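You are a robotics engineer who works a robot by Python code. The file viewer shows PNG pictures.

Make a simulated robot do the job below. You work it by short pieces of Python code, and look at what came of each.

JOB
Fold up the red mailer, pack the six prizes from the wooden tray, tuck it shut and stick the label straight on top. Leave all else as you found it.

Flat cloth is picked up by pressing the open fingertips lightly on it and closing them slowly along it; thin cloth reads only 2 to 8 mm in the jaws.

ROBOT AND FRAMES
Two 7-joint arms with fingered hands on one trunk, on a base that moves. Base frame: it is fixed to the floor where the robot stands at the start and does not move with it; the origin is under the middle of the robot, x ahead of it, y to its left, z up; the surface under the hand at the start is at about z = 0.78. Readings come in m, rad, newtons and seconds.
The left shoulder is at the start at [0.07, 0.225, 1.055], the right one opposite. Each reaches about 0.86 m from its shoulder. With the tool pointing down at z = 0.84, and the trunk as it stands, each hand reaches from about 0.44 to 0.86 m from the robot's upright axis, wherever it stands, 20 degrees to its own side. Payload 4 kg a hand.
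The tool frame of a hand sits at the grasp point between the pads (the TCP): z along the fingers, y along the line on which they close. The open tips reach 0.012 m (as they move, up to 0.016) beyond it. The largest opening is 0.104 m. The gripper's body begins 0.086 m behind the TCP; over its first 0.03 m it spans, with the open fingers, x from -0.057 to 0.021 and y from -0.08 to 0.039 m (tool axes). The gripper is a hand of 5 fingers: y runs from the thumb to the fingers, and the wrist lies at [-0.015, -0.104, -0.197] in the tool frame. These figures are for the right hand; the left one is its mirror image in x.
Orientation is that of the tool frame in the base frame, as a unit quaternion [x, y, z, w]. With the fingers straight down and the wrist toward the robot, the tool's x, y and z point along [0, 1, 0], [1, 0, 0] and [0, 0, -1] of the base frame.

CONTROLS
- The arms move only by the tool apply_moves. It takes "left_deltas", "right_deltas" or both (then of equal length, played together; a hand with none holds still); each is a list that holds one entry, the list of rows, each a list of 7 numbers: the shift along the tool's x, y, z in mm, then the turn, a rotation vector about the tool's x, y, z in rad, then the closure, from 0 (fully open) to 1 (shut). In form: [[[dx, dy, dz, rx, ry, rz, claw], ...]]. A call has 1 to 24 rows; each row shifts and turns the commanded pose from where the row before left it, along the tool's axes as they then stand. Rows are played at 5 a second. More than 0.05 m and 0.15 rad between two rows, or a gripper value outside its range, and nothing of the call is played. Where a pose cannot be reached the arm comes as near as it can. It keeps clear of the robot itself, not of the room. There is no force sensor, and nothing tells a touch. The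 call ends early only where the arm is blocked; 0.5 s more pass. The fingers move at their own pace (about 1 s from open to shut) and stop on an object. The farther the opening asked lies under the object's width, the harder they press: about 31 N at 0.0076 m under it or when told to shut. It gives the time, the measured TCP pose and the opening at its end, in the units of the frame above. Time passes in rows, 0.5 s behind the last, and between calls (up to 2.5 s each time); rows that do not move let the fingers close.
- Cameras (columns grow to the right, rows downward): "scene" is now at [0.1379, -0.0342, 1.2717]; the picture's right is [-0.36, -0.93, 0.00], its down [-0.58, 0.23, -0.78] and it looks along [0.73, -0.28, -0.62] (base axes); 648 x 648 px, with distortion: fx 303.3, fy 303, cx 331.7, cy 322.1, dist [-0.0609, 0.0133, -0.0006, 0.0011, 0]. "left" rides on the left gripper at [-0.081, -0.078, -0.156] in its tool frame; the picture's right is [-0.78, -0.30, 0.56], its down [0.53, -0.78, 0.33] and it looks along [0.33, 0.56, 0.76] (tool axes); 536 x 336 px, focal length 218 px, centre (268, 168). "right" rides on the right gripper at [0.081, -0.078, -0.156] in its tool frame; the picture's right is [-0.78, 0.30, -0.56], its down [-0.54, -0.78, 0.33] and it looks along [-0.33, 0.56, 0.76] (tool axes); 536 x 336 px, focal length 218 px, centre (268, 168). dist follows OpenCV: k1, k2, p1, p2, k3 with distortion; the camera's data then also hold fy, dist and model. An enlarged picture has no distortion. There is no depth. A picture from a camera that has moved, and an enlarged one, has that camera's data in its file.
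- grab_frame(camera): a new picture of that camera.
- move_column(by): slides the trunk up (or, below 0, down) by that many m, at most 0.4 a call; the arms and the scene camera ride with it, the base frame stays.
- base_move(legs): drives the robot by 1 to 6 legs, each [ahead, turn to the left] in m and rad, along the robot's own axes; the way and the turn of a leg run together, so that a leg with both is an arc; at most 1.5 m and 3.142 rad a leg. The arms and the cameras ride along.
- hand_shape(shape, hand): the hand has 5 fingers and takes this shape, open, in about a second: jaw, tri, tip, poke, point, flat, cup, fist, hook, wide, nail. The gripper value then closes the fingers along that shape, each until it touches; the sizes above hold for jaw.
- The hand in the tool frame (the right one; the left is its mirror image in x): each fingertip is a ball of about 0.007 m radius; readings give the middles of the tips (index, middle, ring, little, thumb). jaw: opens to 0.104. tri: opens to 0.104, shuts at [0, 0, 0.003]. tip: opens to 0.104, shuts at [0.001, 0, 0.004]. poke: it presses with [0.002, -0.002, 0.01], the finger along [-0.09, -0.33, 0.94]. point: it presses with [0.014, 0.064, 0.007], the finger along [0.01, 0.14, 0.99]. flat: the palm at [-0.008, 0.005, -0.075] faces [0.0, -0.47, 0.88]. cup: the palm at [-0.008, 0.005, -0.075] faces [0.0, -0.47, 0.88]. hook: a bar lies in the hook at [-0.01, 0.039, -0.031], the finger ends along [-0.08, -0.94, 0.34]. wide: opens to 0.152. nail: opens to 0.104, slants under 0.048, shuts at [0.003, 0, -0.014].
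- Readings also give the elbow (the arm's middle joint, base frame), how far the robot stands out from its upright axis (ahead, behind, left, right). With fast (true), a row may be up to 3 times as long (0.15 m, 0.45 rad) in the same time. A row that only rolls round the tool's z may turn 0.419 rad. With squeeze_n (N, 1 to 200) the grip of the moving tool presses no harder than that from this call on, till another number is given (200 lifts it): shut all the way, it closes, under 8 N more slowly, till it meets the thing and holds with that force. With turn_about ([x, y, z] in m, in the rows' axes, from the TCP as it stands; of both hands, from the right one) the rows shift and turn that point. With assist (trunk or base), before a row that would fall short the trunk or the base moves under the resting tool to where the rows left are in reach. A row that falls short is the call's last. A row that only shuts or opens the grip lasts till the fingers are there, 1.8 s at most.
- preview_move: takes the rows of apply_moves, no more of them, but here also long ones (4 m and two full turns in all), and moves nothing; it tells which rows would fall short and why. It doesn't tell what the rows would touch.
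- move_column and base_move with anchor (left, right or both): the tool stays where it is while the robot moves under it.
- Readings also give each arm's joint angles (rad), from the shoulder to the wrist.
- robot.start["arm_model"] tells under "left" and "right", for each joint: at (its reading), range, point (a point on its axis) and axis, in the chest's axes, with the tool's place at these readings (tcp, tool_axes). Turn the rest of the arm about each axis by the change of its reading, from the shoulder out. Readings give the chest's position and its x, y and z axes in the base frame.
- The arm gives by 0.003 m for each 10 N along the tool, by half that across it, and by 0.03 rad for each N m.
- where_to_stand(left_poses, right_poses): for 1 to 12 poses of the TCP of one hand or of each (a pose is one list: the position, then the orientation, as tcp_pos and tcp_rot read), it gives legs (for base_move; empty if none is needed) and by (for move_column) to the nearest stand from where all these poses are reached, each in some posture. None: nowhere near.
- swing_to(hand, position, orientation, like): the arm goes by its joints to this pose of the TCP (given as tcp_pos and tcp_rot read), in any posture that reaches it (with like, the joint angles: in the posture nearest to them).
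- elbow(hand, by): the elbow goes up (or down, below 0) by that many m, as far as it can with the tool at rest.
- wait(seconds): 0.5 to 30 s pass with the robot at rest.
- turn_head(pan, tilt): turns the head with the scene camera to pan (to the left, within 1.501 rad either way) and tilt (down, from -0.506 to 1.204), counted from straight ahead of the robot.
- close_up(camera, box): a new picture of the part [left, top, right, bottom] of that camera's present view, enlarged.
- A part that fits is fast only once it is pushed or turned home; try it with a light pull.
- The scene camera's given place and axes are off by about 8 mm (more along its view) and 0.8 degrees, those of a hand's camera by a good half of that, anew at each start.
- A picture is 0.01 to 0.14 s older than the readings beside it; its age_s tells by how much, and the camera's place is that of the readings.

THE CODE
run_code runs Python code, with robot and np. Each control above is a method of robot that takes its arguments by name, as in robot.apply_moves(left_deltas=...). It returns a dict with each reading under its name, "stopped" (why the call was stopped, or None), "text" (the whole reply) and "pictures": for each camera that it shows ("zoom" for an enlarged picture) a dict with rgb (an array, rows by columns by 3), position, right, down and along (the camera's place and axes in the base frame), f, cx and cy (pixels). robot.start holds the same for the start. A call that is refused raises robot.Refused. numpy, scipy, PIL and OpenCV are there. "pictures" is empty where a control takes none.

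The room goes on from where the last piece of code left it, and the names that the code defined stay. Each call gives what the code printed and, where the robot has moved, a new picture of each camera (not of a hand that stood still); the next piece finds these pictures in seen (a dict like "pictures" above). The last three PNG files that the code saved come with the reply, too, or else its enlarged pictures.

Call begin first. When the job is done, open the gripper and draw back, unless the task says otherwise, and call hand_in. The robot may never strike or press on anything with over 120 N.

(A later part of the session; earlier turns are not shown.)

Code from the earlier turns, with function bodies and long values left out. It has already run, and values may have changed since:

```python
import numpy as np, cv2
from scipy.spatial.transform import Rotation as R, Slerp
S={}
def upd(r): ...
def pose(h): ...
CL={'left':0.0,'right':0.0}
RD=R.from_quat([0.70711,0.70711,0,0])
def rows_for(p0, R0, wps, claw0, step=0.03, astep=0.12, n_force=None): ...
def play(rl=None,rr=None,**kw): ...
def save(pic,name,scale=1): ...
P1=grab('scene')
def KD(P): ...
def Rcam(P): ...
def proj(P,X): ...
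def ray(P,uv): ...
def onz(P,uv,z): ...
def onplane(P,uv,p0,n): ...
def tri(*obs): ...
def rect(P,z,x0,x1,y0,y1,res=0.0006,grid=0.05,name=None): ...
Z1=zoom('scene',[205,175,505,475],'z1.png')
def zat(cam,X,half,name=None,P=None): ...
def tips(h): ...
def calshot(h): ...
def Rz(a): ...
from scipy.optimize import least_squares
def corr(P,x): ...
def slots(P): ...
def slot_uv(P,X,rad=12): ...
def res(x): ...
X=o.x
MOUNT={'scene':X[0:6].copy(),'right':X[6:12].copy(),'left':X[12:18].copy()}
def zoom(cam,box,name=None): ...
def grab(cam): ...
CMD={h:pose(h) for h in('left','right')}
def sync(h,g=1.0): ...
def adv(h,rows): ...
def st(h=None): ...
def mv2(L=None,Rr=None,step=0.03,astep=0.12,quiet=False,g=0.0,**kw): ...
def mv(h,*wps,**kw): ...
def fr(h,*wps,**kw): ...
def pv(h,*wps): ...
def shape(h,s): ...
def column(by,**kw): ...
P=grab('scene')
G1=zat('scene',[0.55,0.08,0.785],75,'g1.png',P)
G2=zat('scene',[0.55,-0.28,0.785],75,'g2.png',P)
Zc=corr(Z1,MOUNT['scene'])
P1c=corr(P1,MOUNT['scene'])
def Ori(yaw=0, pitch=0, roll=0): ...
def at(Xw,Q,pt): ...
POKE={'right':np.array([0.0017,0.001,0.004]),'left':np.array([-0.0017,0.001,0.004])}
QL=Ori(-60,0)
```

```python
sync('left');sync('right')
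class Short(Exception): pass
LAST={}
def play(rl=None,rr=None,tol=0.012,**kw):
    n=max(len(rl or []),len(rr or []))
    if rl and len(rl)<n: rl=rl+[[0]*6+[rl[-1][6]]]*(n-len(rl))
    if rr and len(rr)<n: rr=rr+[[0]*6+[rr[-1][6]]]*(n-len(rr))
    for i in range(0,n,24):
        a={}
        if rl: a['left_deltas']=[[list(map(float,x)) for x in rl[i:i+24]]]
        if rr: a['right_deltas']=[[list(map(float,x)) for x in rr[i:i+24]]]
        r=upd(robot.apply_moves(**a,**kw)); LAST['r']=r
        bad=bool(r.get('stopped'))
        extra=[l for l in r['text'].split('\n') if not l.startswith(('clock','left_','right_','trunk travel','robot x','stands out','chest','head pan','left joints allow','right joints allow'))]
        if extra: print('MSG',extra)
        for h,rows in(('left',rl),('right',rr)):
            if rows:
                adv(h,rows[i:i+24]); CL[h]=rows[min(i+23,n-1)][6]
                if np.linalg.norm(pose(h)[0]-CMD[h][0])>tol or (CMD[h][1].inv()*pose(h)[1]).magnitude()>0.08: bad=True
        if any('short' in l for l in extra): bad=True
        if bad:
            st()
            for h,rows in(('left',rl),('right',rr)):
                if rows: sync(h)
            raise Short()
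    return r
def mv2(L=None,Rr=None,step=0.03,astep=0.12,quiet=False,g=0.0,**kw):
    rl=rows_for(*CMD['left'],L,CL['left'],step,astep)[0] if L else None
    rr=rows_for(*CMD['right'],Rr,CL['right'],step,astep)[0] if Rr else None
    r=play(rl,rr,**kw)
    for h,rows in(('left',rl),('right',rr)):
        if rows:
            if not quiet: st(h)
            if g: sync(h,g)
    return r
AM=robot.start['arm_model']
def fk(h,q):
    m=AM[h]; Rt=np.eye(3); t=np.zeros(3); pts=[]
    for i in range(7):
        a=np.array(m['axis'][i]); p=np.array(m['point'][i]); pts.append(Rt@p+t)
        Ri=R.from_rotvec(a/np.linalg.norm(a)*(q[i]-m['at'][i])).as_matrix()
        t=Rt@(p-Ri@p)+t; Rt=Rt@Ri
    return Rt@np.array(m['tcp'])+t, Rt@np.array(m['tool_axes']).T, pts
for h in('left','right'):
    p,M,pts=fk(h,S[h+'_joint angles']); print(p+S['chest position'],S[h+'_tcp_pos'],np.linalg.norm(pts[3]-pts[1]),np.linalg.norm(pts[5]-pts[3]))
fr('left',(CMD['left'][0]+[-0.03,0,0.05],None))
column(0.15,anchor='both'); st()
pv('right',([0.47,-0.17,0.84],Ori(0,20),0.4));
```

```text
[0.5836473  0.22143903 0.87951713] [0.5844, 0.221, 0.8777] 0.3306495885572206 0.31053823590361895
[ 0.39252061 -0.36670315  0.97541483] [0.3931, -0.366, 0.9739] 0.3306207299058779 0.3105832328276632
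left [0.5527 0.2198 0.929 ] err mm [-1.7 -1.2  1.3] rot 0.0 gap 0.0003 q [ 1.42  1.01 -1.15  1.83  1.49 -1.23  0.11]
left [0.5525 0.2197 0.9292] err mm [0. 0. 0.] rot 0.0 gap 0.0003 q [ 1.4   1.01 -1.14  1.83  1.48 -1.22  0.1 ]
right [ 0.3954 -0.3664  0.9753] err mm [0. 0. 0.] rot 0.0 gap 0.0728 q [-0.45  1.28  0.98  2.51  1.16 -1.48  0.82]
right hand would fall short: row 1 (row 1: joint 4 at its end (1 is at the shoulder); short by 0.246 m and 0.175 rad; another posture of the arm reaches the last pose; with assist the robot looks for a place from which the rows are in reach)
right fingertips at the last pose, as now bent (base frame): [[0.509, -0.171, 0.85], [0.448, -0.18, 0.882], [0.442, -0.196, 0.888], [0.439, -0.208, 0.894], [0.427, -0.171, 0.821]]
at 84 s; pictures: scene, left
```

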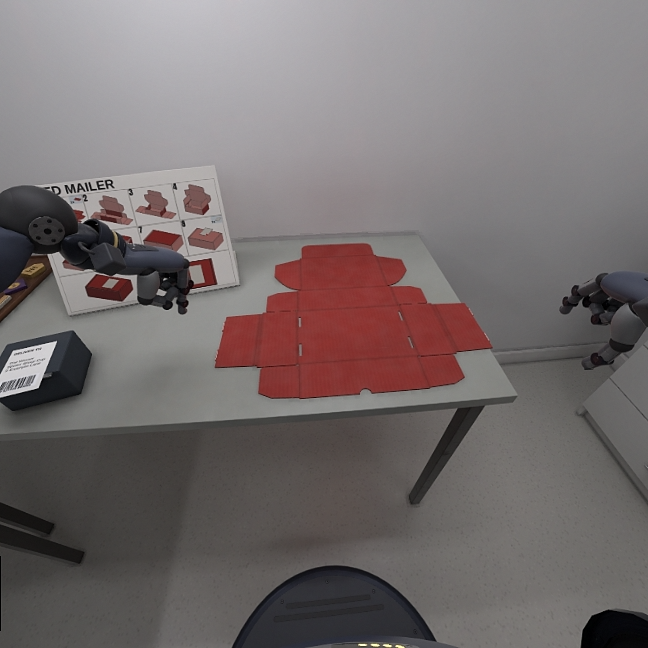

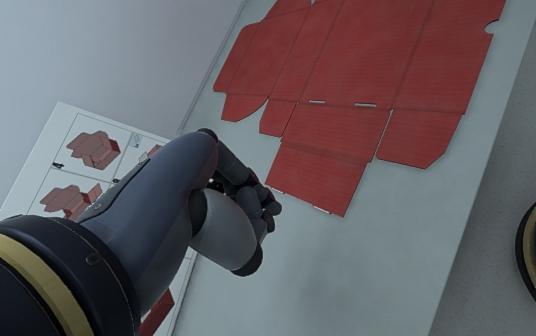

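```python
r=column(0.12); print(S['chest position']); st()
def ik(h,p,Q,q0,chest=None,w=0.02,qref=None):
    chest=np.array(S['chest position']) if chest is None else np.array(chest)
    yaw=np.arctan2(S['chest axes'][0][1],S['chest axes'][0][0]); C=R.from_euler('z',yaw)
    pl=C.inv().apply(np.array(p)-chest); Ml=(C.inv()*Q).as_matrix()
    lo,hi=np.array(AM[h]['range']).T; qref=np.array(q0 if qref is None else qref)
    def f(q):
        t,M,_=fk(h,q); return np.r_[(t-pl)*10,R.from_matrix(Ml.T@M).as_rotvec()*2,w*(q-qref)]
    o=least_squares(f,np.clip(q0,lo+0.031,hi-0.031),bounds=(lo+0.03,hi-0.03))
    t,M,pts=fk(h,o.x)
    return o.x,np.linalg.norm(t-pl),R.from_matrix(Ml.T@M).magnitude(),[C.apply(x)+chest for x in pts]
def swing(h,p,Q,like=None):
    a=dict(hand=h,position=[float(x) for x in p],orientation=[float(x) for x in Q.as_quat()])
    if like is not None: a['like']=[float(x) for x in like]
    r=upd(robot.swing_to(**a)); CMD[h]=(np.array(p,float),Q); st(h)
    if np.linalg.norm(pose(h)[0]-CMD[h][0])>0.008: sync(h); print(r['text'][:300]); raise Short()
QN=[1.0,0.7,-0.7,1.8,0.9,-1.4,0.3]
q,e,a,pts=ik('right',[0.50,-0.25,0.95],Ori(0,20),QN); print(np.round(q,2),e,a,np.round(pts[3],2))
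swing('right',[0.50,-0.25,0.95],Ori(0,20),q)
pv('right',([0.47,-0.17,0.84],Ori(0,20),0.4));
```

```text
[0.0003, 0.0, 1.179]
left [0.5544 0.2198 1.0469] err mm [0. 0. 0.] rot 0.0 gap 0.0003 q [ 1.4   1.01 -1.15  1.83  1.49 -1.22  0.1 ]
right [ 0.3949 -0.3677  1.0937] err mm [0. 0. 0.] rot 0.0 gap 0.0728 q [-0.45  1.29  0.98  2.51  1.16 -1.48  0.82]
[ 0.28  0.92 -0.38  2.37  0.33 -1.31  0.85] 2.895382866051404e-05 0.00021850989843479166 [ 0.14 -0.48  0.99]
right [ 0.5005 -0.2502  0.9499] err mm [ 0.5 -0.2 -0.1] rot 0.005 gap 0.0728 q [ 0.28  0.92 -0.38  2.37  0.32 -1.32  0.85]
every row is in reach
right fingertips at the last pose, as now bent (base frame): [[0.512, -0.17, 0.851], [0.45, -0.179, 0.883], [0.445, -0.195, 0.889], [0.441, -0.207, 0.896], [0.43, -0.17, 0.822]]
at 89 s; pictures: scene, right, left
```

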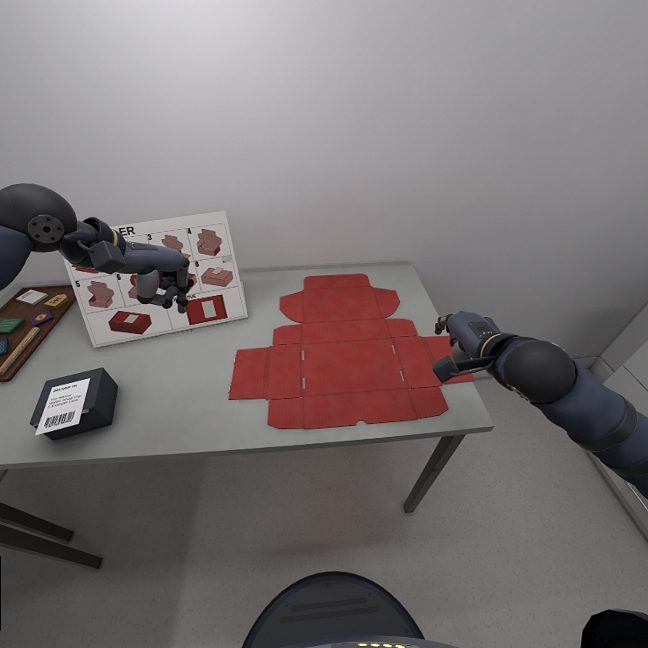

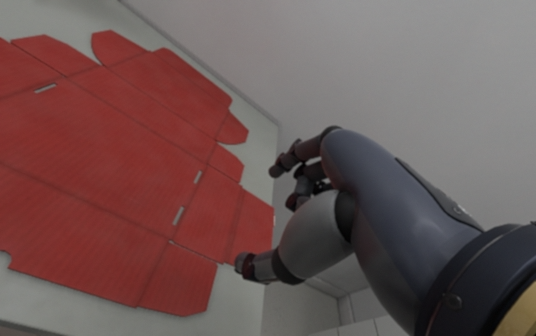

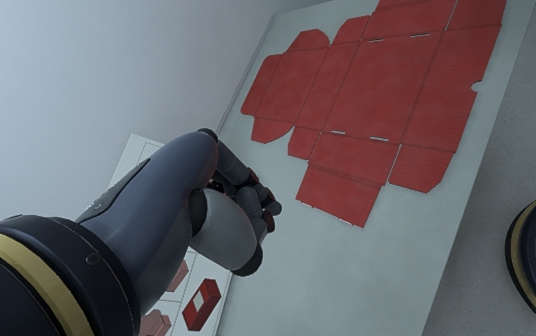

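```python
CL['right']=0.3
fr('left',(at([0.62,0.05,0.90],QL,POKE['left']),QL),(at([0.66,0.0,0.83],QL,POKE['left']),QL))
fr('right',([0.47,-0.17,0.84],Ori(0,20),0.4))
print(S['right_fingertips'])
for z in [0.80,0.795,0.792,0.790,0.788,0.786]:
    mv('left',(at([0.66,0.0,z],QL,POKE['left']),QL),quiet=True)
    print(z,np.round((pose('left')[0]-CMD['left'][0])*1000,1),np.round(tips('left')[0],4),S['left_fingertips'][0],S['chest position'])
```

```text
left [ 6.601e-01 -5.000e-04  8.340e-01] err mm [-0.9 -2.2  0. ] rot 0.003 gap 0.0003 q [ 1.18  0.24 -1.29  0.98  1.41 -0.91 -0.44]
right [ 0.4694 -0.1699  0.8397] err mm [-0.6  0.1 -0.3] rot 0.005 gap 0.0645 q [ 0.1   0.67 -0.65  2.28 -0.18 -1.24  0.95]
[[0.0013, 0.0309, -0.0022], [-0.0084, -0.0043, -0.0477], [-0.0249, -0.0068, -0.0557], [-0.0366, -0.0087, -0.0618], [0.0005, -0.0311, -0.0006]]
0.8 [-1.1 -1.4  0.2] [6.574e-01 2.000e-04 8.017e-01] [-0.0022, -0.0011, 0.0025] [0.0015, 0.0001, 1.178]
0.795 [-0.6  0.8  0.4] [0.658  0.0024 0.7969] [-0.0022, -0.0011, 0.0025] [0.0013, 0.0002, 1.1781]
0.792 [0.  0.2 2.1] [0.6585 0.0018 0.7956] [-0.0022, -0.0011, 0.0025] [0.0014, 0.0002, 1.1781]
0.79 [ 0.5 -0.1  1.7] [0.659  0.0015 0.7932] [-0.0022, -0.0011, 0.0025] [0.0014, 0.0001, 1.1781]
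0.788 [-1.3  0.6  0.1] [0.6573 0.0021 0.7896] [-0.0022, -0.0011, 0.0025] [0.0013, 0.0001, 1.1781]
0.786 [-1.2  0.2  2.2] [0.6574 0.0017 0.7897] [-0.0022, -0.0011, 0.0025] [-0.0014, 0.0005, 1.177]
at 97 s; pictures: scene, right, left
```

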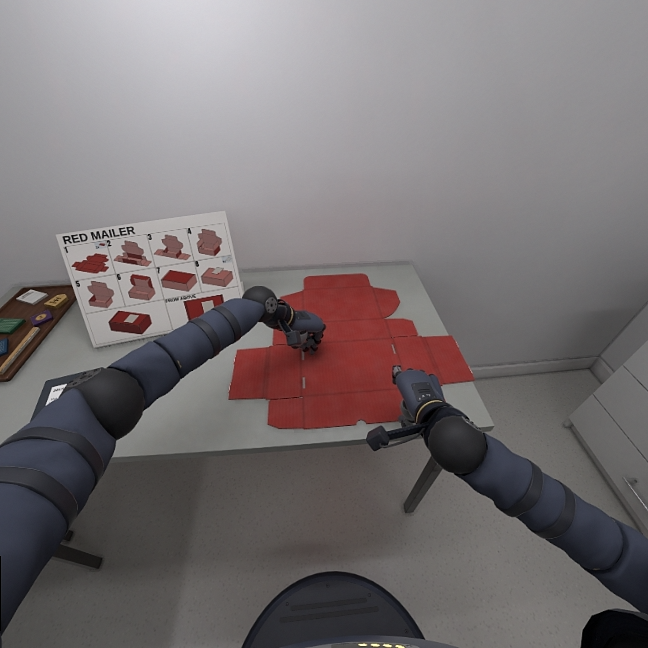

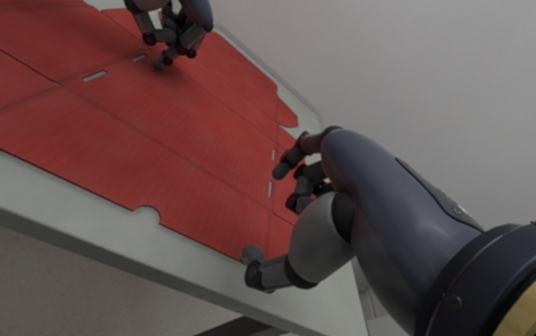

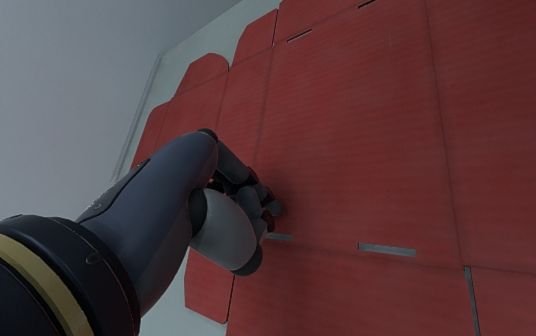

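```python
mv('left',(at([0.66,0.0,0.784],QL,POKE['left']),QL))
print(np.round(tips('left')[0],4),S['left_fingertips'][0],S['right_fingertips'],S['right_finger_gap'],np.round(tips('right'),4))
def mont(zs,name,cols=None,sc=1.0,gain=1.0):
    ims=[np.asarray(z['rgb'] if isinstance(z,dict) else z).astype(np.float32) for z in zs]
    H=int(min(i.shape[0] for i in ims)*sc)
    ims=[cv2.resize(i,(int(i.shape[1]*H/i.shape[0]),H),interpolation=cv2.INTER_AREA) for i in ims]
    cols=cols or len(ims); rows=[np.hstack(ims[i:i+cols]) for i in range(0,len(ims),cols)]
    W=max(r.shape[1] for r in rows); rows=[np.pad(r,((0,0),(0,W-r.shape[1]),(0,0))) for r in rows]
    save(np.clip(np.vstack(rows)*gain,0,255),name)
mont([zat('right',tips('left')[0],45),zat('right',tips('right')[4],60)],'m.png',gain=1.5)
```

```text
left [0.661  0.0012 0.7947] err mm [ 0.  -0.5  6.7] rot 0.004 gap 0.0003 q [ 1.13  0.2  -1.31  0.88  1.44 -0.84 -0.53]
[0.6586 0.001  0.7922] [-0.0022, -0.0011, 0.0025] [[-0.0001, 0.0376, -0.0026], [-0.0089, -0.0042, -0.0477], [-0.0256, -0.0073, -0.0549], [-0.0379, -0.0086, -0.0617], [0.0005, -0.0392, -0.0043]] 0.0624 [[ 0.5036 -0.1715  0.8558]
 [ 0.4488 -0.1803  0.8837]
 [ 0.4433 -0.197   0.8893]
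 [ 0.4397 -0.2093  0.8952]
 [ 0.4309 -0.1707  0.8309]]
at 97 s; pictures: scene, m.png
```

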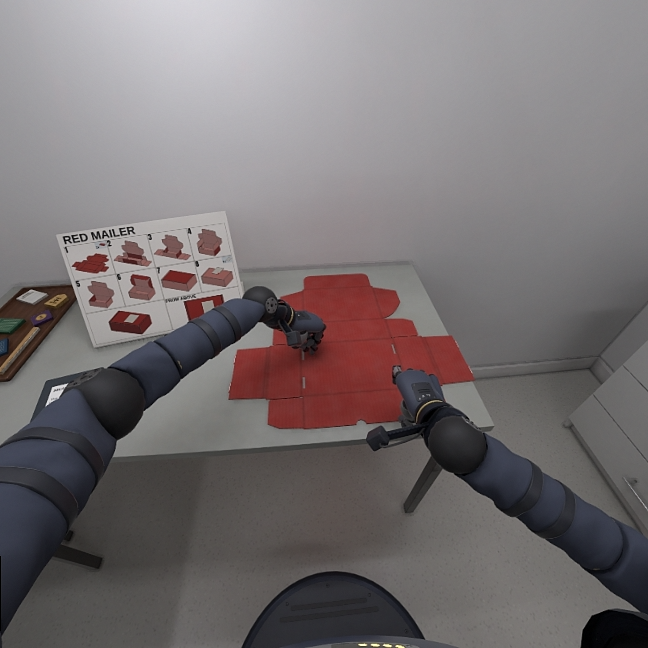

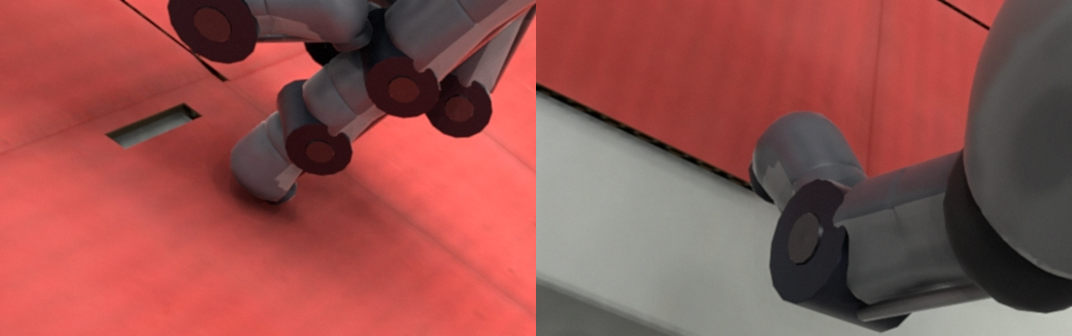

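```python
mv('left',(at([0.66,0.0,0.7855],QL,POKE['left']),QL),quiet=True)
TH=np.array([0.0,-0.0388,-0.0042]); QR=Ori(0,15)
fr('right',(at([0.44,-0.17,0.805],QR,TH),QR))
for z in [0.795,0.792,0.790,0.788,0.786]:
    mv('right',(at([0.44,-0.17,z],QR,TH),QR),quiet=True)
    print(z,np.round((pose('right')[0]-CMD['right'][0])*1000,1),np.round(tips('right')[4],4),S['right_fingertips'][4])
mont([zat('right',tips('right')[4],45),zat('left',tips('right')[4],45)],'m.png',gain=1.5)
```

```text
right [ 0.4776 -0.1702  0.8125] err mm [-1.  -0.2  1.5] rot 0.004 gap 0.0624 q [ 0.14  0.64 -0.66  2.19 -0.09 -1.24  0.92]
0.795 [ 0.  -0.6  0.3] [ 0.4396 -0.17    0.7953] [0.0005, -0.0392, -0.0043]
0.792 [ 0.6 -0.4  0.4] [ 0.4402 -0.1698  0.7924] [0.0005, -0.0392, -0.0043]
0.79 [ 1.4 -0.6  1.8] [ 0.441  -0.17    0.7918] [0.0005, -0.0392, -0.0043]
0.788 [0.5 1.1 0.7] [ 0.4412 -0.1686  0.7887] [0.0002, -0.0382, -0.004]
0.786 [1.  1.2 2.2] [ 0.4402 -0.1689  0.7894] [-0.0002, -0.0393, -0.0054]
at 103 s; pictures: scene, right, m.png
```

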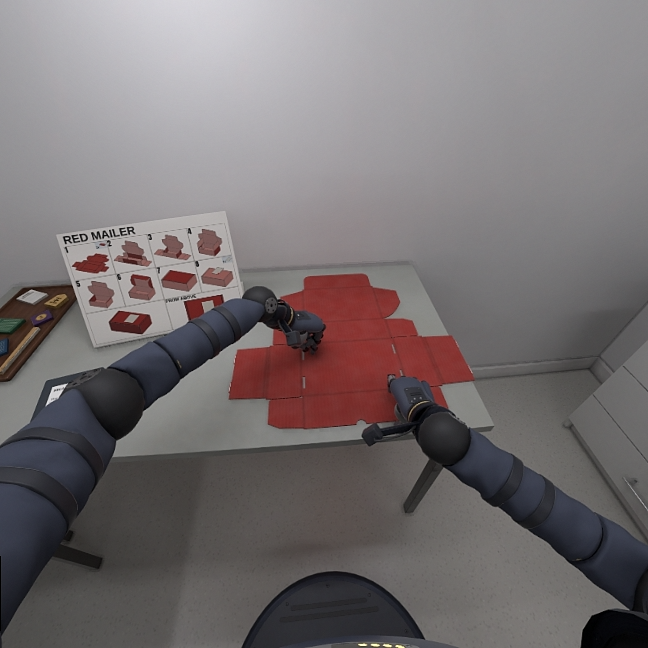

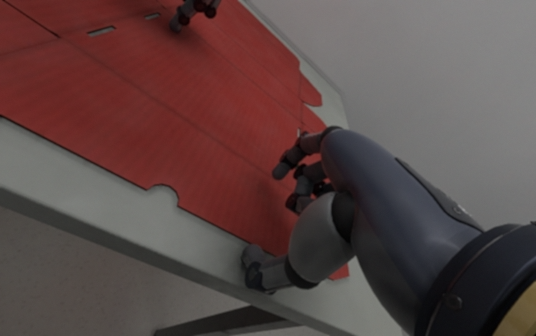

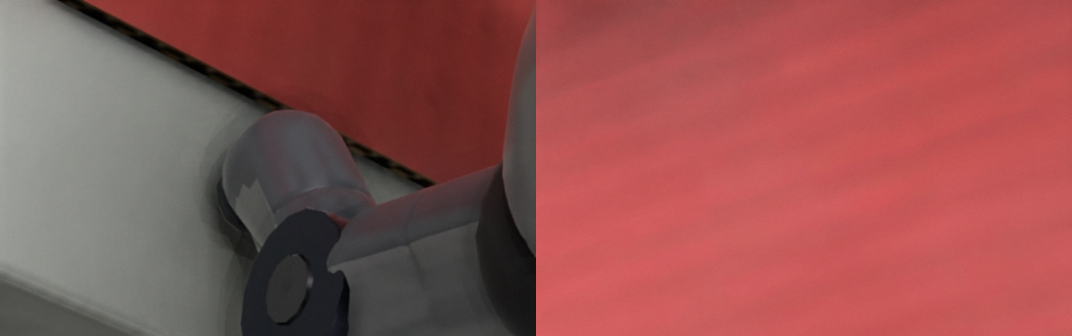

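```python
mv('right',(at([0.44,-0.17,0.7875],QR,TH),QR),(at([0.4515,-0.17,0.7875],QR,TH),QR),step=0.003)
print(np.round(tips('right')[4],4)); a=zat('right',tips('right')[4],60)
mv('right',(at([0.452,-0.17,0.80],QR,TH),QR),step=0.003)
print(np.round(tips('right')[4],4)); b=zat('right',tips('right')[4],60)
mont([a,b],'m.png',gain=1.5)
```

```text
right [ 0.4896 -0.1695  0.796 ] err mm [-0.5  0.5  2.5] rot 0.005 gap 0.0626 q [ 0.15  0.62 -0.66  2.12 -0.09 -1.19  0.91]
[ 0.4501 -0.1699  0.7897]
right [ 0.4928 -0.1705  0.8064] err mm [ 2.2 -0.5  0.4] rot 0.004 gap 0.062 q [ 0.17  0.62 -0.65  2.14 -0.08 -1.21  0.9 ]
[ 0.4539 -0.1711  0.8014]
at 105 s; pictures: scene, right, m.png
```

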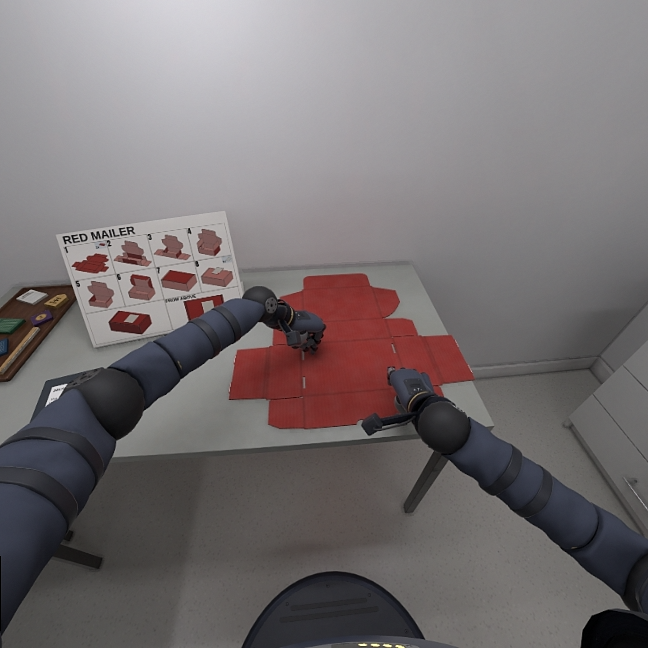

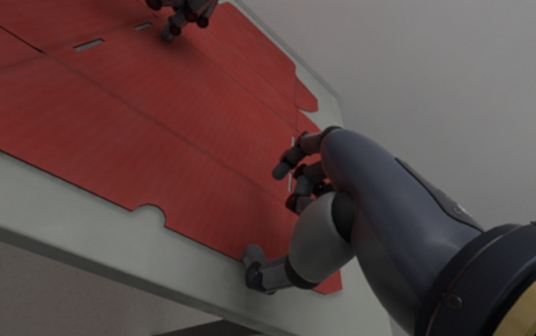

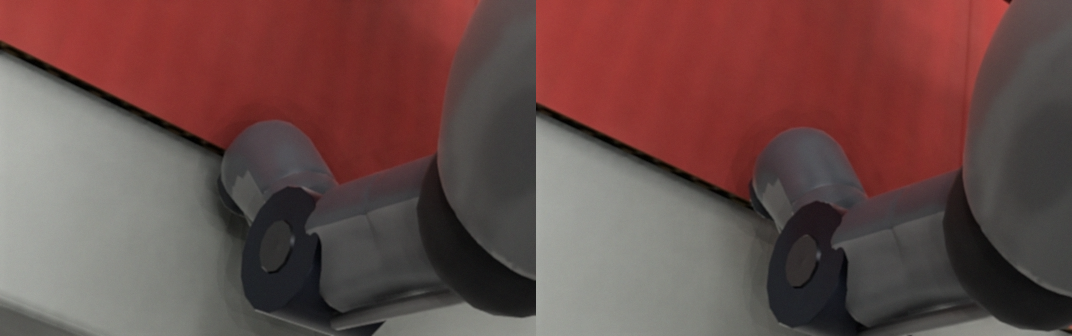

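```python
QR=Ori(0,24)
mv('right',(at([0.44,-0.17,0.80],QR,TH),QR),(at([0.44,-0.17,0.7875],QR,TH),QR),step=0.01)
print(np.round(tips('right')[4],4))
mv('right',(at([0.455,-0.17,0.7875],QR,TH),QR),step=0.003)
print(np.round(tips('right')[4],4)); a=zat('right',tips('right')[4],60)
mv('right',(at([0.455,-0.17,0.80],QR,TH),QR),step=0.003)
print(np.round(tips('right')[4],4)); b=zat('right',tips('right')[4],60)
mont([a,b],'m.png',gain=1.5)
```

```text
right [ 0.4763 -0.1707  0.8012] err mm [-0.9 -0.7  1.8] rot 0.004 gap 0.0617 q [ 0.02  0.64 -0.66  2.16 -0.34 -1.05  1.02]
[ 0.4377 -0.1713  0.7896]
right [ 0.4904 -0.1713  0.8014] err mm [-1.8 -1.3  2. ] rot 0.009 gap 0.0623 q [ 0.06  0.63 -0.66  2.13 -0.3  -1.05  1.  ]
[ 0.4526 -0.1708  0.7893]
right [ 0.4927 -0.1708  0.8135] err mm [ 0.5 -0.8  1.6] rot 0.004 gap 0.0624 q [ 0.07  0.63 -0.65  2.15 -0.29 -1.08  0.99]
[ 0.4558 -0.171   0.8017]
at 109 s; pictures: scene, right, m.png
```

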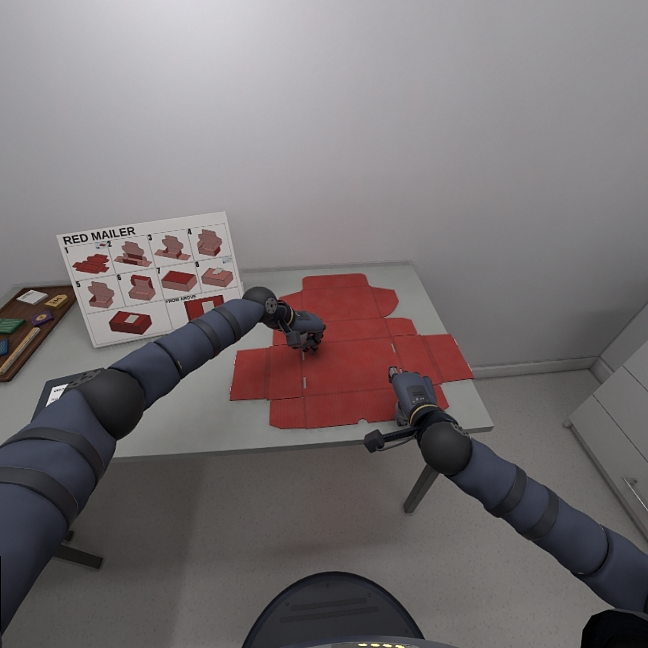

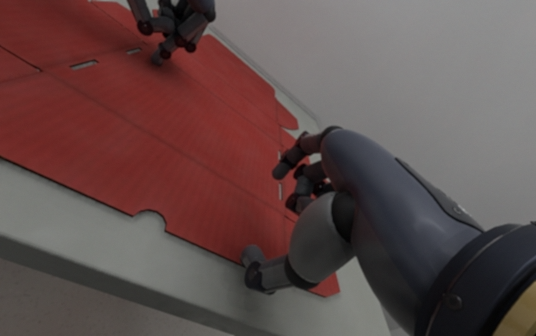

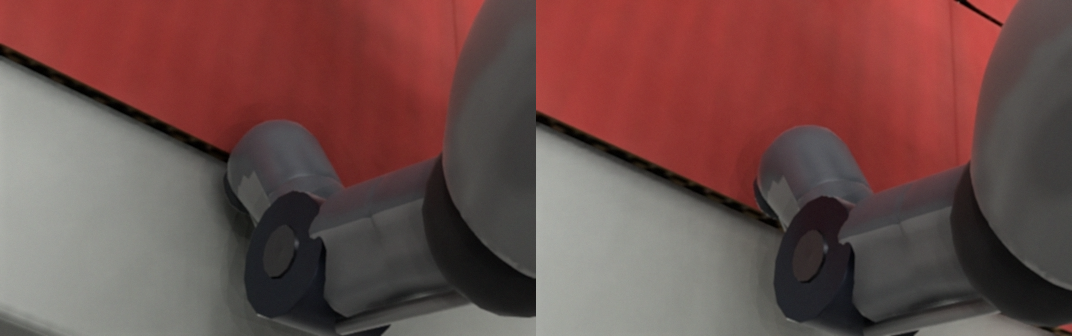

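```python
ZT=0.780; ZB=0.783
A_=0.1245; B_=0.0815; HW=0.0812
def Tm(Rm=None,t=(0,0,0)):
    T=np.eye(4); T[:3,3]=t
    if Rm is not None: T[:3,:3]=Rm
    return T
def rz(d): return R.from_euler('z',d,degrees=True).as_matrix()
def fold(d): return Tm(R.from_euler('y',-d,degrees=True).as_matrix())
# each panel: local x away from the hinge, y along the hinge, z inner normal
def rectp(l,w): return [(0,-w),(l,-w),(l,w),(0,w)]
earF=[(0,0.003),(0.073,0.003),(0.077,0.007),(0.077,0.063),(0.052,0.076),(0,0.079)]
wing=[(0,0.002),(0.022,0.008),(0.045,0.028),(0.072,0.068),(0.072,0.128),(0,0.152)]
def mir(p): return [(x,-y) for x,y in p]
PAN={'base':(None,None,[(-B_,-A_),(B_,-A_),(B_,A_),(-B_,A_)]),
 'F':('base',Tm(rz(180),(-B_,0,0)),rectp(HW,0.123)),
 'B':('base',Tm(rz(0),(B_,0,0)),rectp(HW,0.123)),
 'L':('base',Tm(rz(90),(0,A_,0)),rectp(0.082,0.083)),
 'R':('base',Tm(rz(-90),(0,-A_,0)),rectp(0.082,0.083)),
 'Lr':('L',Tm(None,(0.082,0,0)),rectp(0.008,0.079)),'Li':('Lr',Tm(None,(0.008,0,0)),[(0,-0.079),(0.078,-0.076),(0.078,0.076),(0,0.079)]),
 'Rr':('R',Tm(None,(0.082,0,0)),rectp(0.008,0.079)),'Ri':('Rr',Tm(None,(0.008,0,0)),[(0,-0.079),(0.078,-0.076),(0.078,0.076),(0,0.079)]),
 'FL':('F',Tm(rz(-90),(0,-0.123,0)),earF),'FR':('F',Tm(rz(90),(0,0.123,0)),mir(earF)),
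 'BL':('B',Tm(rz(90),(0,0.123,0)),mir(earF)),'BR':('B',Tm(rz(-90),(0,-0.123,0)),earF),
 'lid':('B',Tm(None,(HW,0,0)),rectp(0.159,0.115)),
 'WL':('lid',Tm(rz(90),(0,0.115,0)),mir(wing)),'WR':('lid',Tm(rz(-90),(0,-0.115,0)),wing),
 'T':('lid',Tm(None,(0.159,0,0)),[(0,-0.11),(0.058,-0.11),(0.071,-0.104),(0.0755,-0.092),(0.0755,0.092),(0.071,0.104),(0.058,0.11),(0,0.11)])}
BX=dict(x=0.617,y=-0.0955,yaw=0.0,z=ZB); BX.update({k:0.0 for k in PAN if k!='base'})
def frames(b=None):
    b=b or BX; F={'base':Tm(rz(b['yaw']),(b['x'],b['y'],b['z']))}
    for k,(par,T,_) in PAN.items():
        if par: F[k]=F[par]@T@fold(b[k])
    return F
def pt(k,x,y=0,z=0,b=None,**ov):
    b=dict(b or BX); b.update(ov); return (frames(b)[k]@np.array([x,y,z,1]))[:3]
def polys(b=None):
    F=frames(b); return {k:(np.c_[np.array(PAN[k][2]),np.zeros(len(PAN[k][2])),np.ones(len(PAN[k][2]))]@F[k].T)[:,:3] for k in PAN}
def overlay(P,b=None,only=None,gain=1.3):
    im=np.clip(np.asarray(P['rgb']).astype(float)*gain,0,255).astype(np.uint8).copy()
    for k,V in polys(b).items():
        if only and k not in only: continue
        pts=np.vstack([np.linspace(V[i],V[(i+1)%len(V)],5) for i in range(len(V))]); uv=proj(P,pts)
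        if np.abs(uv).max()<5000: cv2.polylines(im,[(uv*16).astype(np.int32)],True,(0,255,255),1,cv2.LINE_AA,4)
    return im
shape_ok=True
fr('right',(CMD['right'][0]+[0,0,0.06],None),([0.58,-0.2,0.88],Ori(60,0)))
shape('right','poke')
QR=Ori(60,0)
fr('right',(at([0.64,-0.19,0.81],QR,POKE['right']),QR))
mv2([(at([0.66,0.0,0.788],QL,POKE['left']),QL)],[(at([0.64,-0.19,0.788],QR,POKE['right']),QR)],step=0.006)
print(tips('left')[0],tips('right')[0])
z=zat('scene',[0.62,-0.095,0.78],135); save(overlay(z),'m.png')
```

```text
right [ 0.5809 -0.199   0.8803] err mm [0.9 1.  0.3] rot 0.01 gap 0.0624 q [ 0.88  0.76 -0.82  1.53  1.4  -1.2  -0.55]
right [ 0.6427 -0.1906  0.8125] err mm [ 1.7  1.1 -1.5] rot 0.007 gap 0.0 q [ 0.92  0.55 -0.85  1.12  1.38 -1.12 -0.79]
left [0.6609 0.0023 0.795 ] err mm [-0.1  0.6  3. ] rot 0.002 gap 0.0003 q [ 1.13  0.2  -1.31  0.89  1.44 -0.84 -0.52]
right [ 0.6418 -0.1918  0.7937] err mm [ 0.8 -0.1  1.7] rot 0.006 gap 0.0 q [ 0.89  0.53 -0.85  1.09  1.38 -1.08 -0.83]
[ 0.66035374 -0.00113632  0.79089716] [ 0.63928513 -0.19219137  0.79008859]
at 116 s; pictures: scene, right, m.png
```

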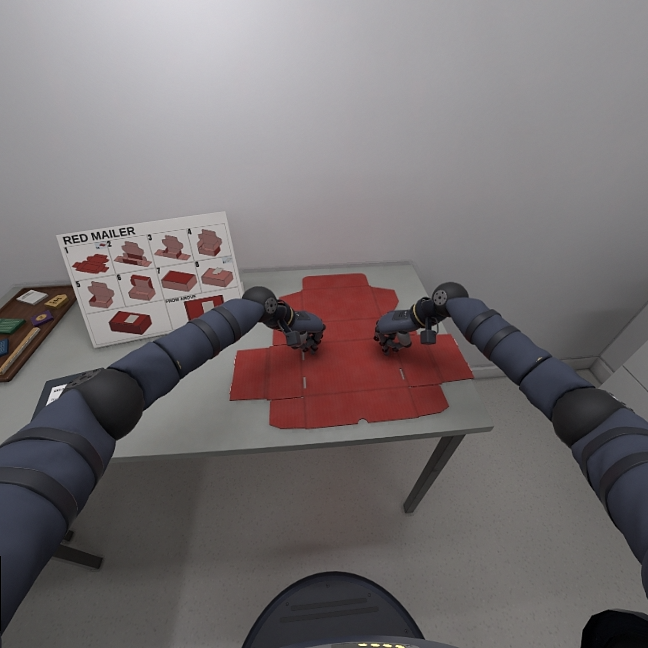

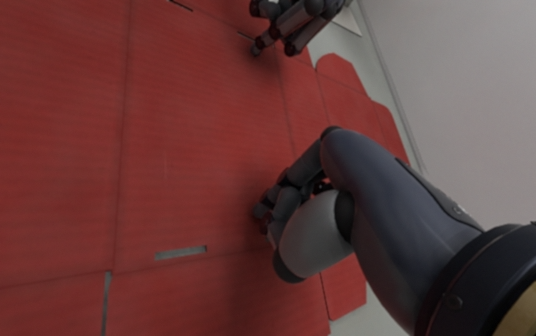

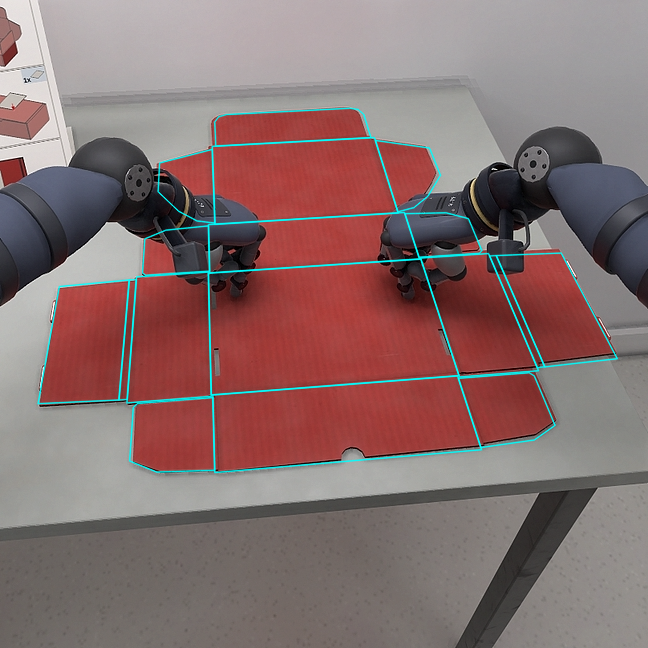

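```python
mv2([(CMD['left'][0]+[-0.066,0,0],None,None,10)],[(CMD['right'][0]+[-0.069,0,0],None,None,10)])
mv('right',(CMD['right'][0]+[0,0,0.06],None),([0.52,-0.25,0.90],Ori(30,10)))
def fitpts(obs,keys,b=None,pr=None):
    # obs: (P,uv,panel,x,y[,z])
    b=dict(b or BX); x0=np.array([b[k] for k in keys],float)
    def f(x):
        bb=dict(b); bb.update(dict(zip(keys,x))); F=frames(bb); r=[]
        for o in obs:
            Xw=(F[o[2]]@np.array([o[3],o[4],o[5] if len(o)>5 else 0,1]))[:3]
            d=ray(o[0],[o[1]])[0]; v=Xw-np.array(o[0]['position']); r+=list((v-d*(v@d))*1000)
        return np.r_[r,[(x[i]-x0[i])*(0.02 if keys[i] not in('x','y','z') else 5) for i in range(len(x))]]
    o=least_squares(f,x0); b.update(dict(zip(keys,o.x)))
    print({k:round(b[k],4 if k in('x','y','z') else 1) for k in keys},'res mm',np.round(np.linalg.norm(o.fun[:3*len(obs)].reshape(-1,3),axis=1),1))
    return b
BX['x']-=0.066
z=zat('scene',[0.55,-0.095,0.78],135); save(overlay(z),'m.png')
```

```text
left [0.5938 0.0021 0.7939] err mm [-1.2  0.4  1.9] rot 0.004 gap 0.0003 q [ 1.08  0.38 -1.36  1.3   1.25 -0.82 -0.2 ]
right [ 0.5727 -0.1907  0.7938] err mm [0.7 1.  1.8] rot 0.007 gap 0.0 q [ 0.75  0.72 -0.87  1.46  1.34 -1.03 -0.62]
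right [ 0.5182 -0.2515  0.8991] err mm [-1.8 -1.5 -0.9] rot 0.006 gap 0.0 q [ 0.53  1.14 -0.68  2.04  1.01 -0.85  0.25]
at 121 s; pictures: scene, right, left, m.png
```

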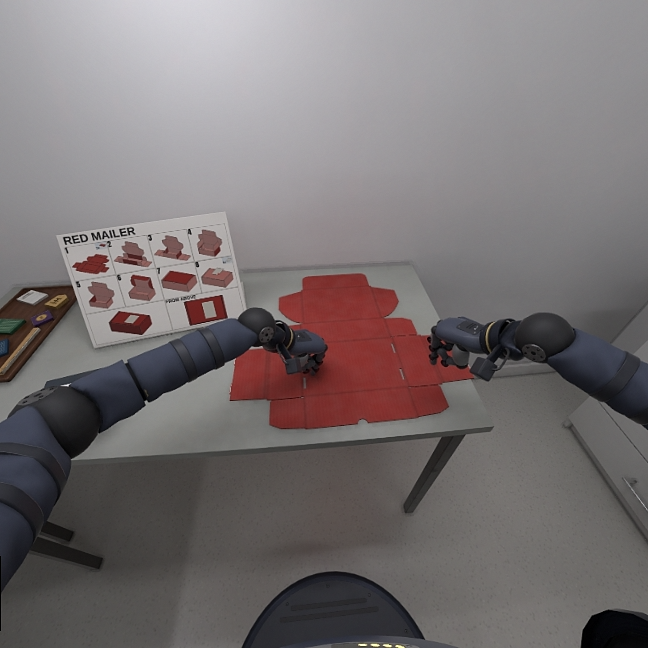

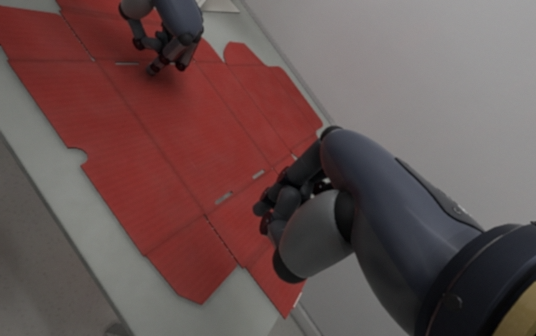

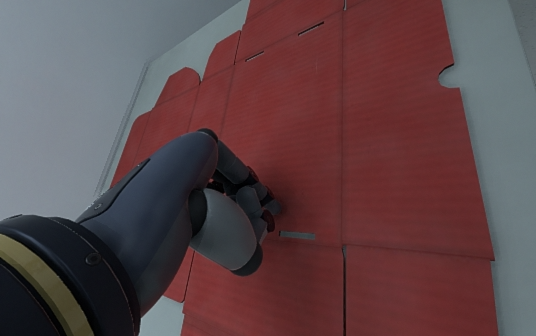

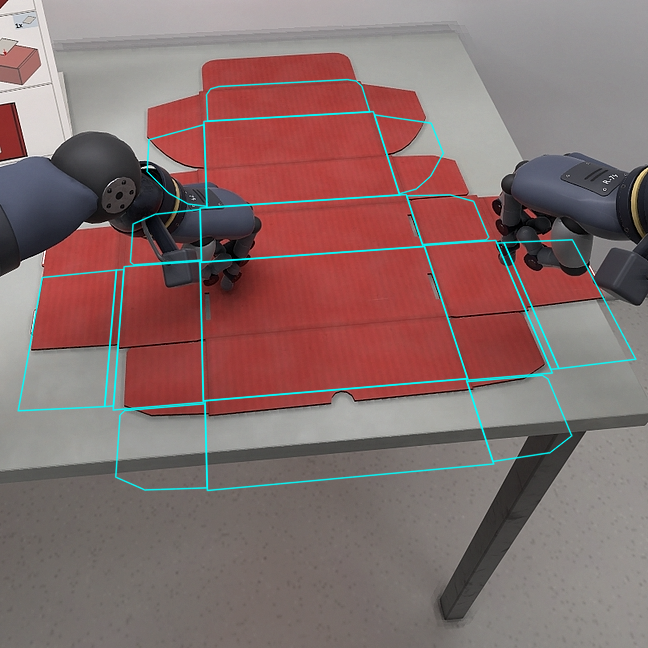

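```python
BX['x']+=0.066
QL=Ori(-50,28); QR=Ori(50,28)
mv('left',(CMD['left'][0]+[0,0,0.03],None),quiet=True)
mv2([(at([0.665,0.0,0.81],QL,POKE['left']),QL)],[(at([0.665,-0.19,0.81],QR,POKE['right']),QR)],g=0.3)
mv2([(at([0.665,0.0,0.787],QL,POKE['left']),QL)],[(at([0.665,-0.19,0.787],QR,POKE['right']),QR)],step=0.006)
print(tips('left')[0],tips('right')[0])
mv2([(CMD['left'][0]+[-0.03,0,0],None,None,6)],[(CMD['right'][0]+[-0.032,0,0],None,None,6)])
BX['x']-=0.03
z=zat('scene',[0.58,-0.095,0.78],135); save(overlay(z),'m.png')
```

```text
left [0.663  0.0033 0.8156] err mm [-1.5  0.1  2.5] rot 0.002 gap 0.0003 q [ 0.9   0.43 -1.2   1.23  1.43 -0.32 -0.48]
right [ 0.6661 -0.1962  0.8144] err mm [ 1.6 -3.   1.3] rot 0.008 gap 0.0 q [ 0.67  0.61 -0.66  1.17  1.78 -0.71 -1.12]
left [0.6641 0.0026 0.7921] err mm [-0.4 -0.6  2. ] rot 0.005 gap 0.0003 q [ 0.88  0.4  -1.2   1.16  1.55 -0.3  -0.64]
right [ 0.6627 -0.1936  0.791 ] err mm [-1.8 -0.4  0.9] rot 0.005 gap 0.0 q [ 0.64  0.58 -0.64  1.12  1.8  -0.71 -1.19]
[ 0.66373123 -0.0008736   0.78989362] [ 0.66120195 -0.19073382  0.78869765]
left [0.6339 0.0033 0.7907] err mm [-0.6  0.1  0.6] rot 0.004 gap 0.0003 q [ 0.84  0.47 -1.22  1.31  1.28 -0.27 -0.35]
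right [ 0.6303 -0.1938  0.7904] err mm [-2.2 -0.6  0.3] rot 0.009 gap 0.0 q [ 0.55  0.66 -0.64  1.29  1.77 -0.65 -1.11]
at 127 s; pictures: scene, right, left, m.png
```

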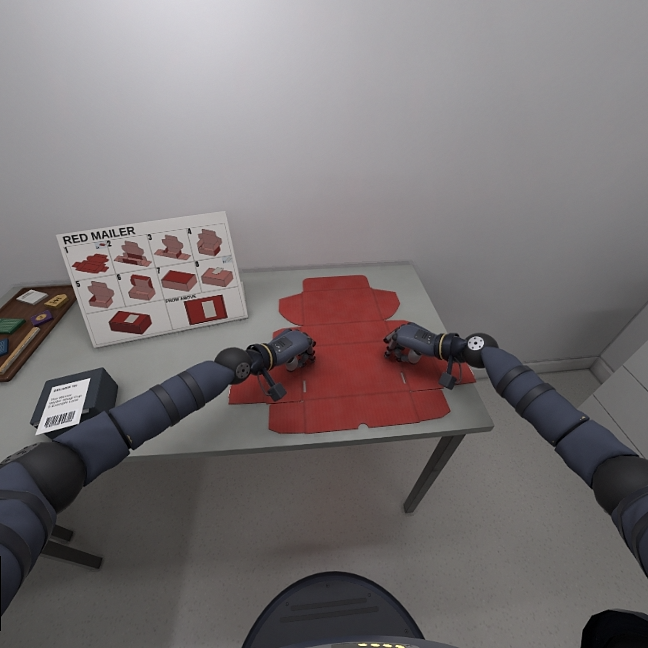

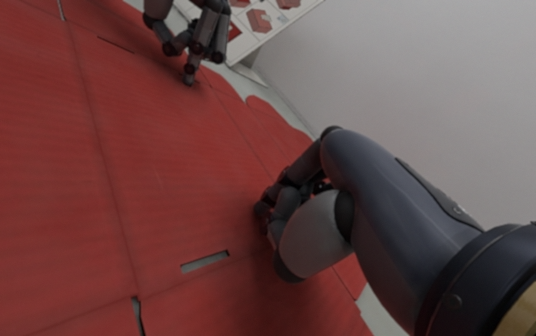

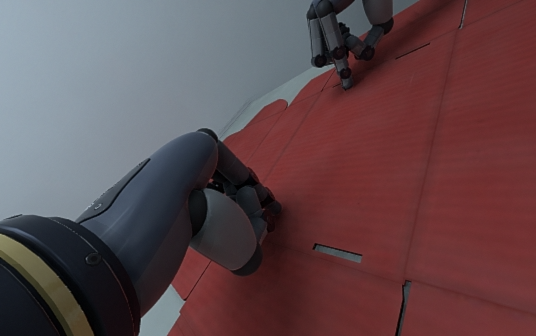

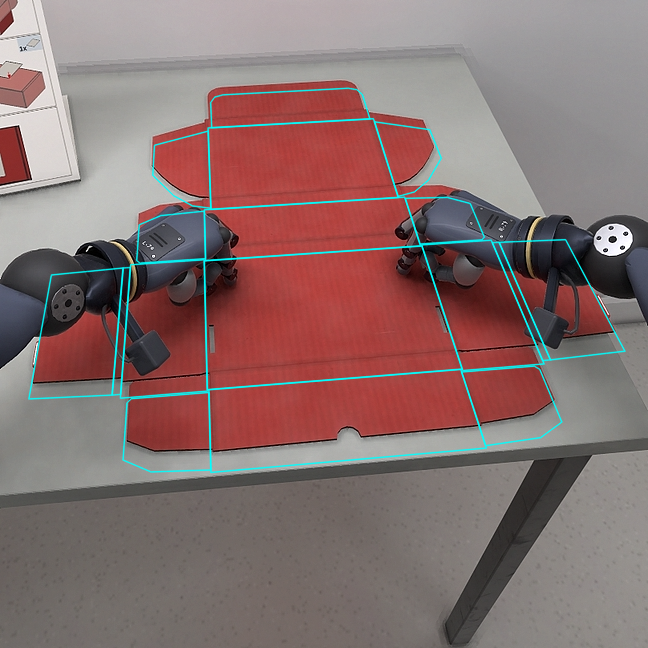

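```python
BX['x']+=0.021
mv2([(CMD['left'][0]+[0,0,-0.003],None,None,2)],[(CMD['right'][0]+[0,0,-0.003],None,None,2)])
mv2([(CMD['left'][0]+[-0.03,0,0],None,None,8)],[(CMD['right'][0]+[-0.03,0,0],None,None,8)])
print(S['left_fingertips'][0],S['right_fingertips'][0])
BX['x']-=0.03
z=zat('scene',[0.56,-0.095,0.78],135); save(overlay(z),'m.png')
```

```text
left [0.6338 0.003  0.7902] err mm [-0.7 -0.2  3.1] rot 0.007 gap 0.0003 q [ 0.84  0.47 -1.23  1.31  1.29 -0.26 -0.36]
right [ 0.6296 -0.1926  0.7905] err mm [-2.9  0.6  3.4] rot 0.005 gap 0.0 q [ 0.55  0.65 -0.64  1.28  1.78 -0.66 -1.12]
left [0.6046 0.0029 0.7903] err mm [ 0.1 -0.3  3.2] rot 0.007 gap 0.0003 q [ 0.74  0.5  -1.14  1.44  1.04 -0.32 -0.18]
right [ 0.6016 -0.1936  0.7909] err mm [-0.9 -0.4  3.8] rot 0.005 gap 0.0 q [ 0.46  0.72 -0.63  1.41  1.75 -0.61 -1.06]
[-0.0032, -0.0026, 0.0017] [0.0028, -0.0018, 0.0018]
at 129 s; pictures: scene, right, left, m.png
```

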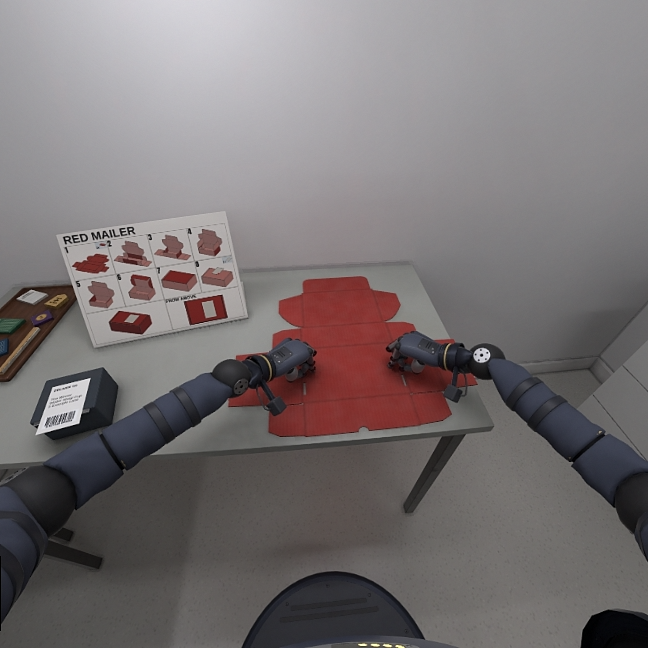

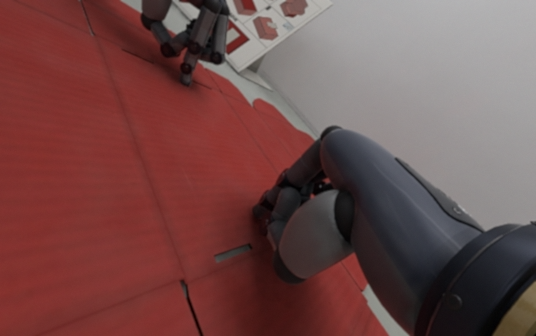

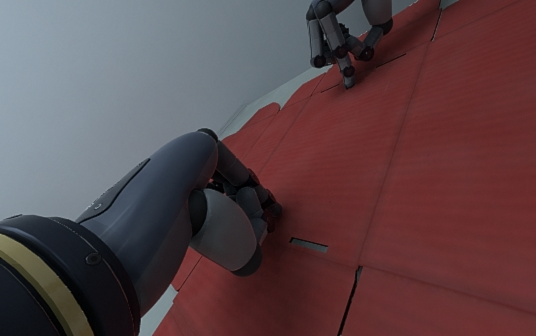

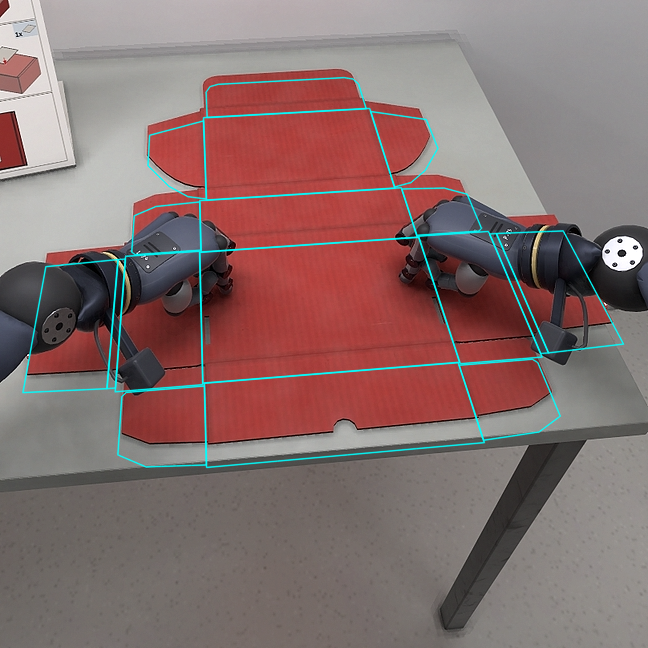

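```python
BX['x']+=0.021
mv2([(CMD['left'][0]+[0,0,0.03],None)],[(CMD['right'][0]+[0,0,0.03],None)],quiet=True)
QL=Ori(-10,20); QR=Ori(10,20)
xb=BX['x']+0.078
mv2([(at([xb+0.02,0.15,0.815],QL,POKE['left']),QL)],[(at([xb+0.02,-0.34,0.815],QR,POKE['right']),QR)],g=0.3)
mv2([(at([xb+0.02,0.15,0.7875],QL,POKE['left']),QL)],[(at([xb+0.02,-0.34,0.7875],QR,POKE['right']),QR)],step=0.008)
mv2([(at([xb+0.006-0.05,0.15,0.7875],QL,POKE['left']),QL)],[(at([xb+0.006-0.05,-0.34,0.7875],QR,POKE['right']),QR)],step=0.006)
BX['x']-=0.05
z=zat('scene',[0.54,-0.095,0.78],135); save(overlay(z),'m.png')
```

```text
left [0.6952 0.1503 0.8186] err mm [ 0.2 -1.8  0.2] rot 0.009 gap 0.0003 q [ 0.61  0.38 -0.64  1.42  0.24 -0.82  0.48]
right [ 0.6949 -0.3423  0.8177] err mm [-0.1 -0.2 -0.7] rot 0.007 gap 0.0 q [ 0.62  0.74 -0.62  1.29  0.83 -0.57  0.1 ]
left [0.6942 0.1524 0.7905] err mm [-0.8  0.3 -0.4] rot 0.005 gap 0.0003 q [ 0.58  0.37 -0.64  1.37  0.2  -0.74  0.49]
right [ 0.6933 -0.3422  0.7895] err mm [-1.7 -0.1 -1.4] rot 0.005 gap 0.0 q [ 0.61  0.72 -0.64  1.23  0.84 -0.5   0.06]
left [0.6298 0.1526 0.791 ] err mm [-1.2  0.5  0.1] rot 0.006 gap 0.0003 q [ 0.41  0.45 -0.62  1.64  0.12 -0.83  0.58]
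right [ 0.6288 -0.3411  0.7915] err mm [-2.2  1.   0.6] rot 0.004 gap 0.0 q [ 0.37  0.83 -0.52  1.52  0.69 -0.54  0.25]
at 136 s; pictures: scene, right, left, m.png
```

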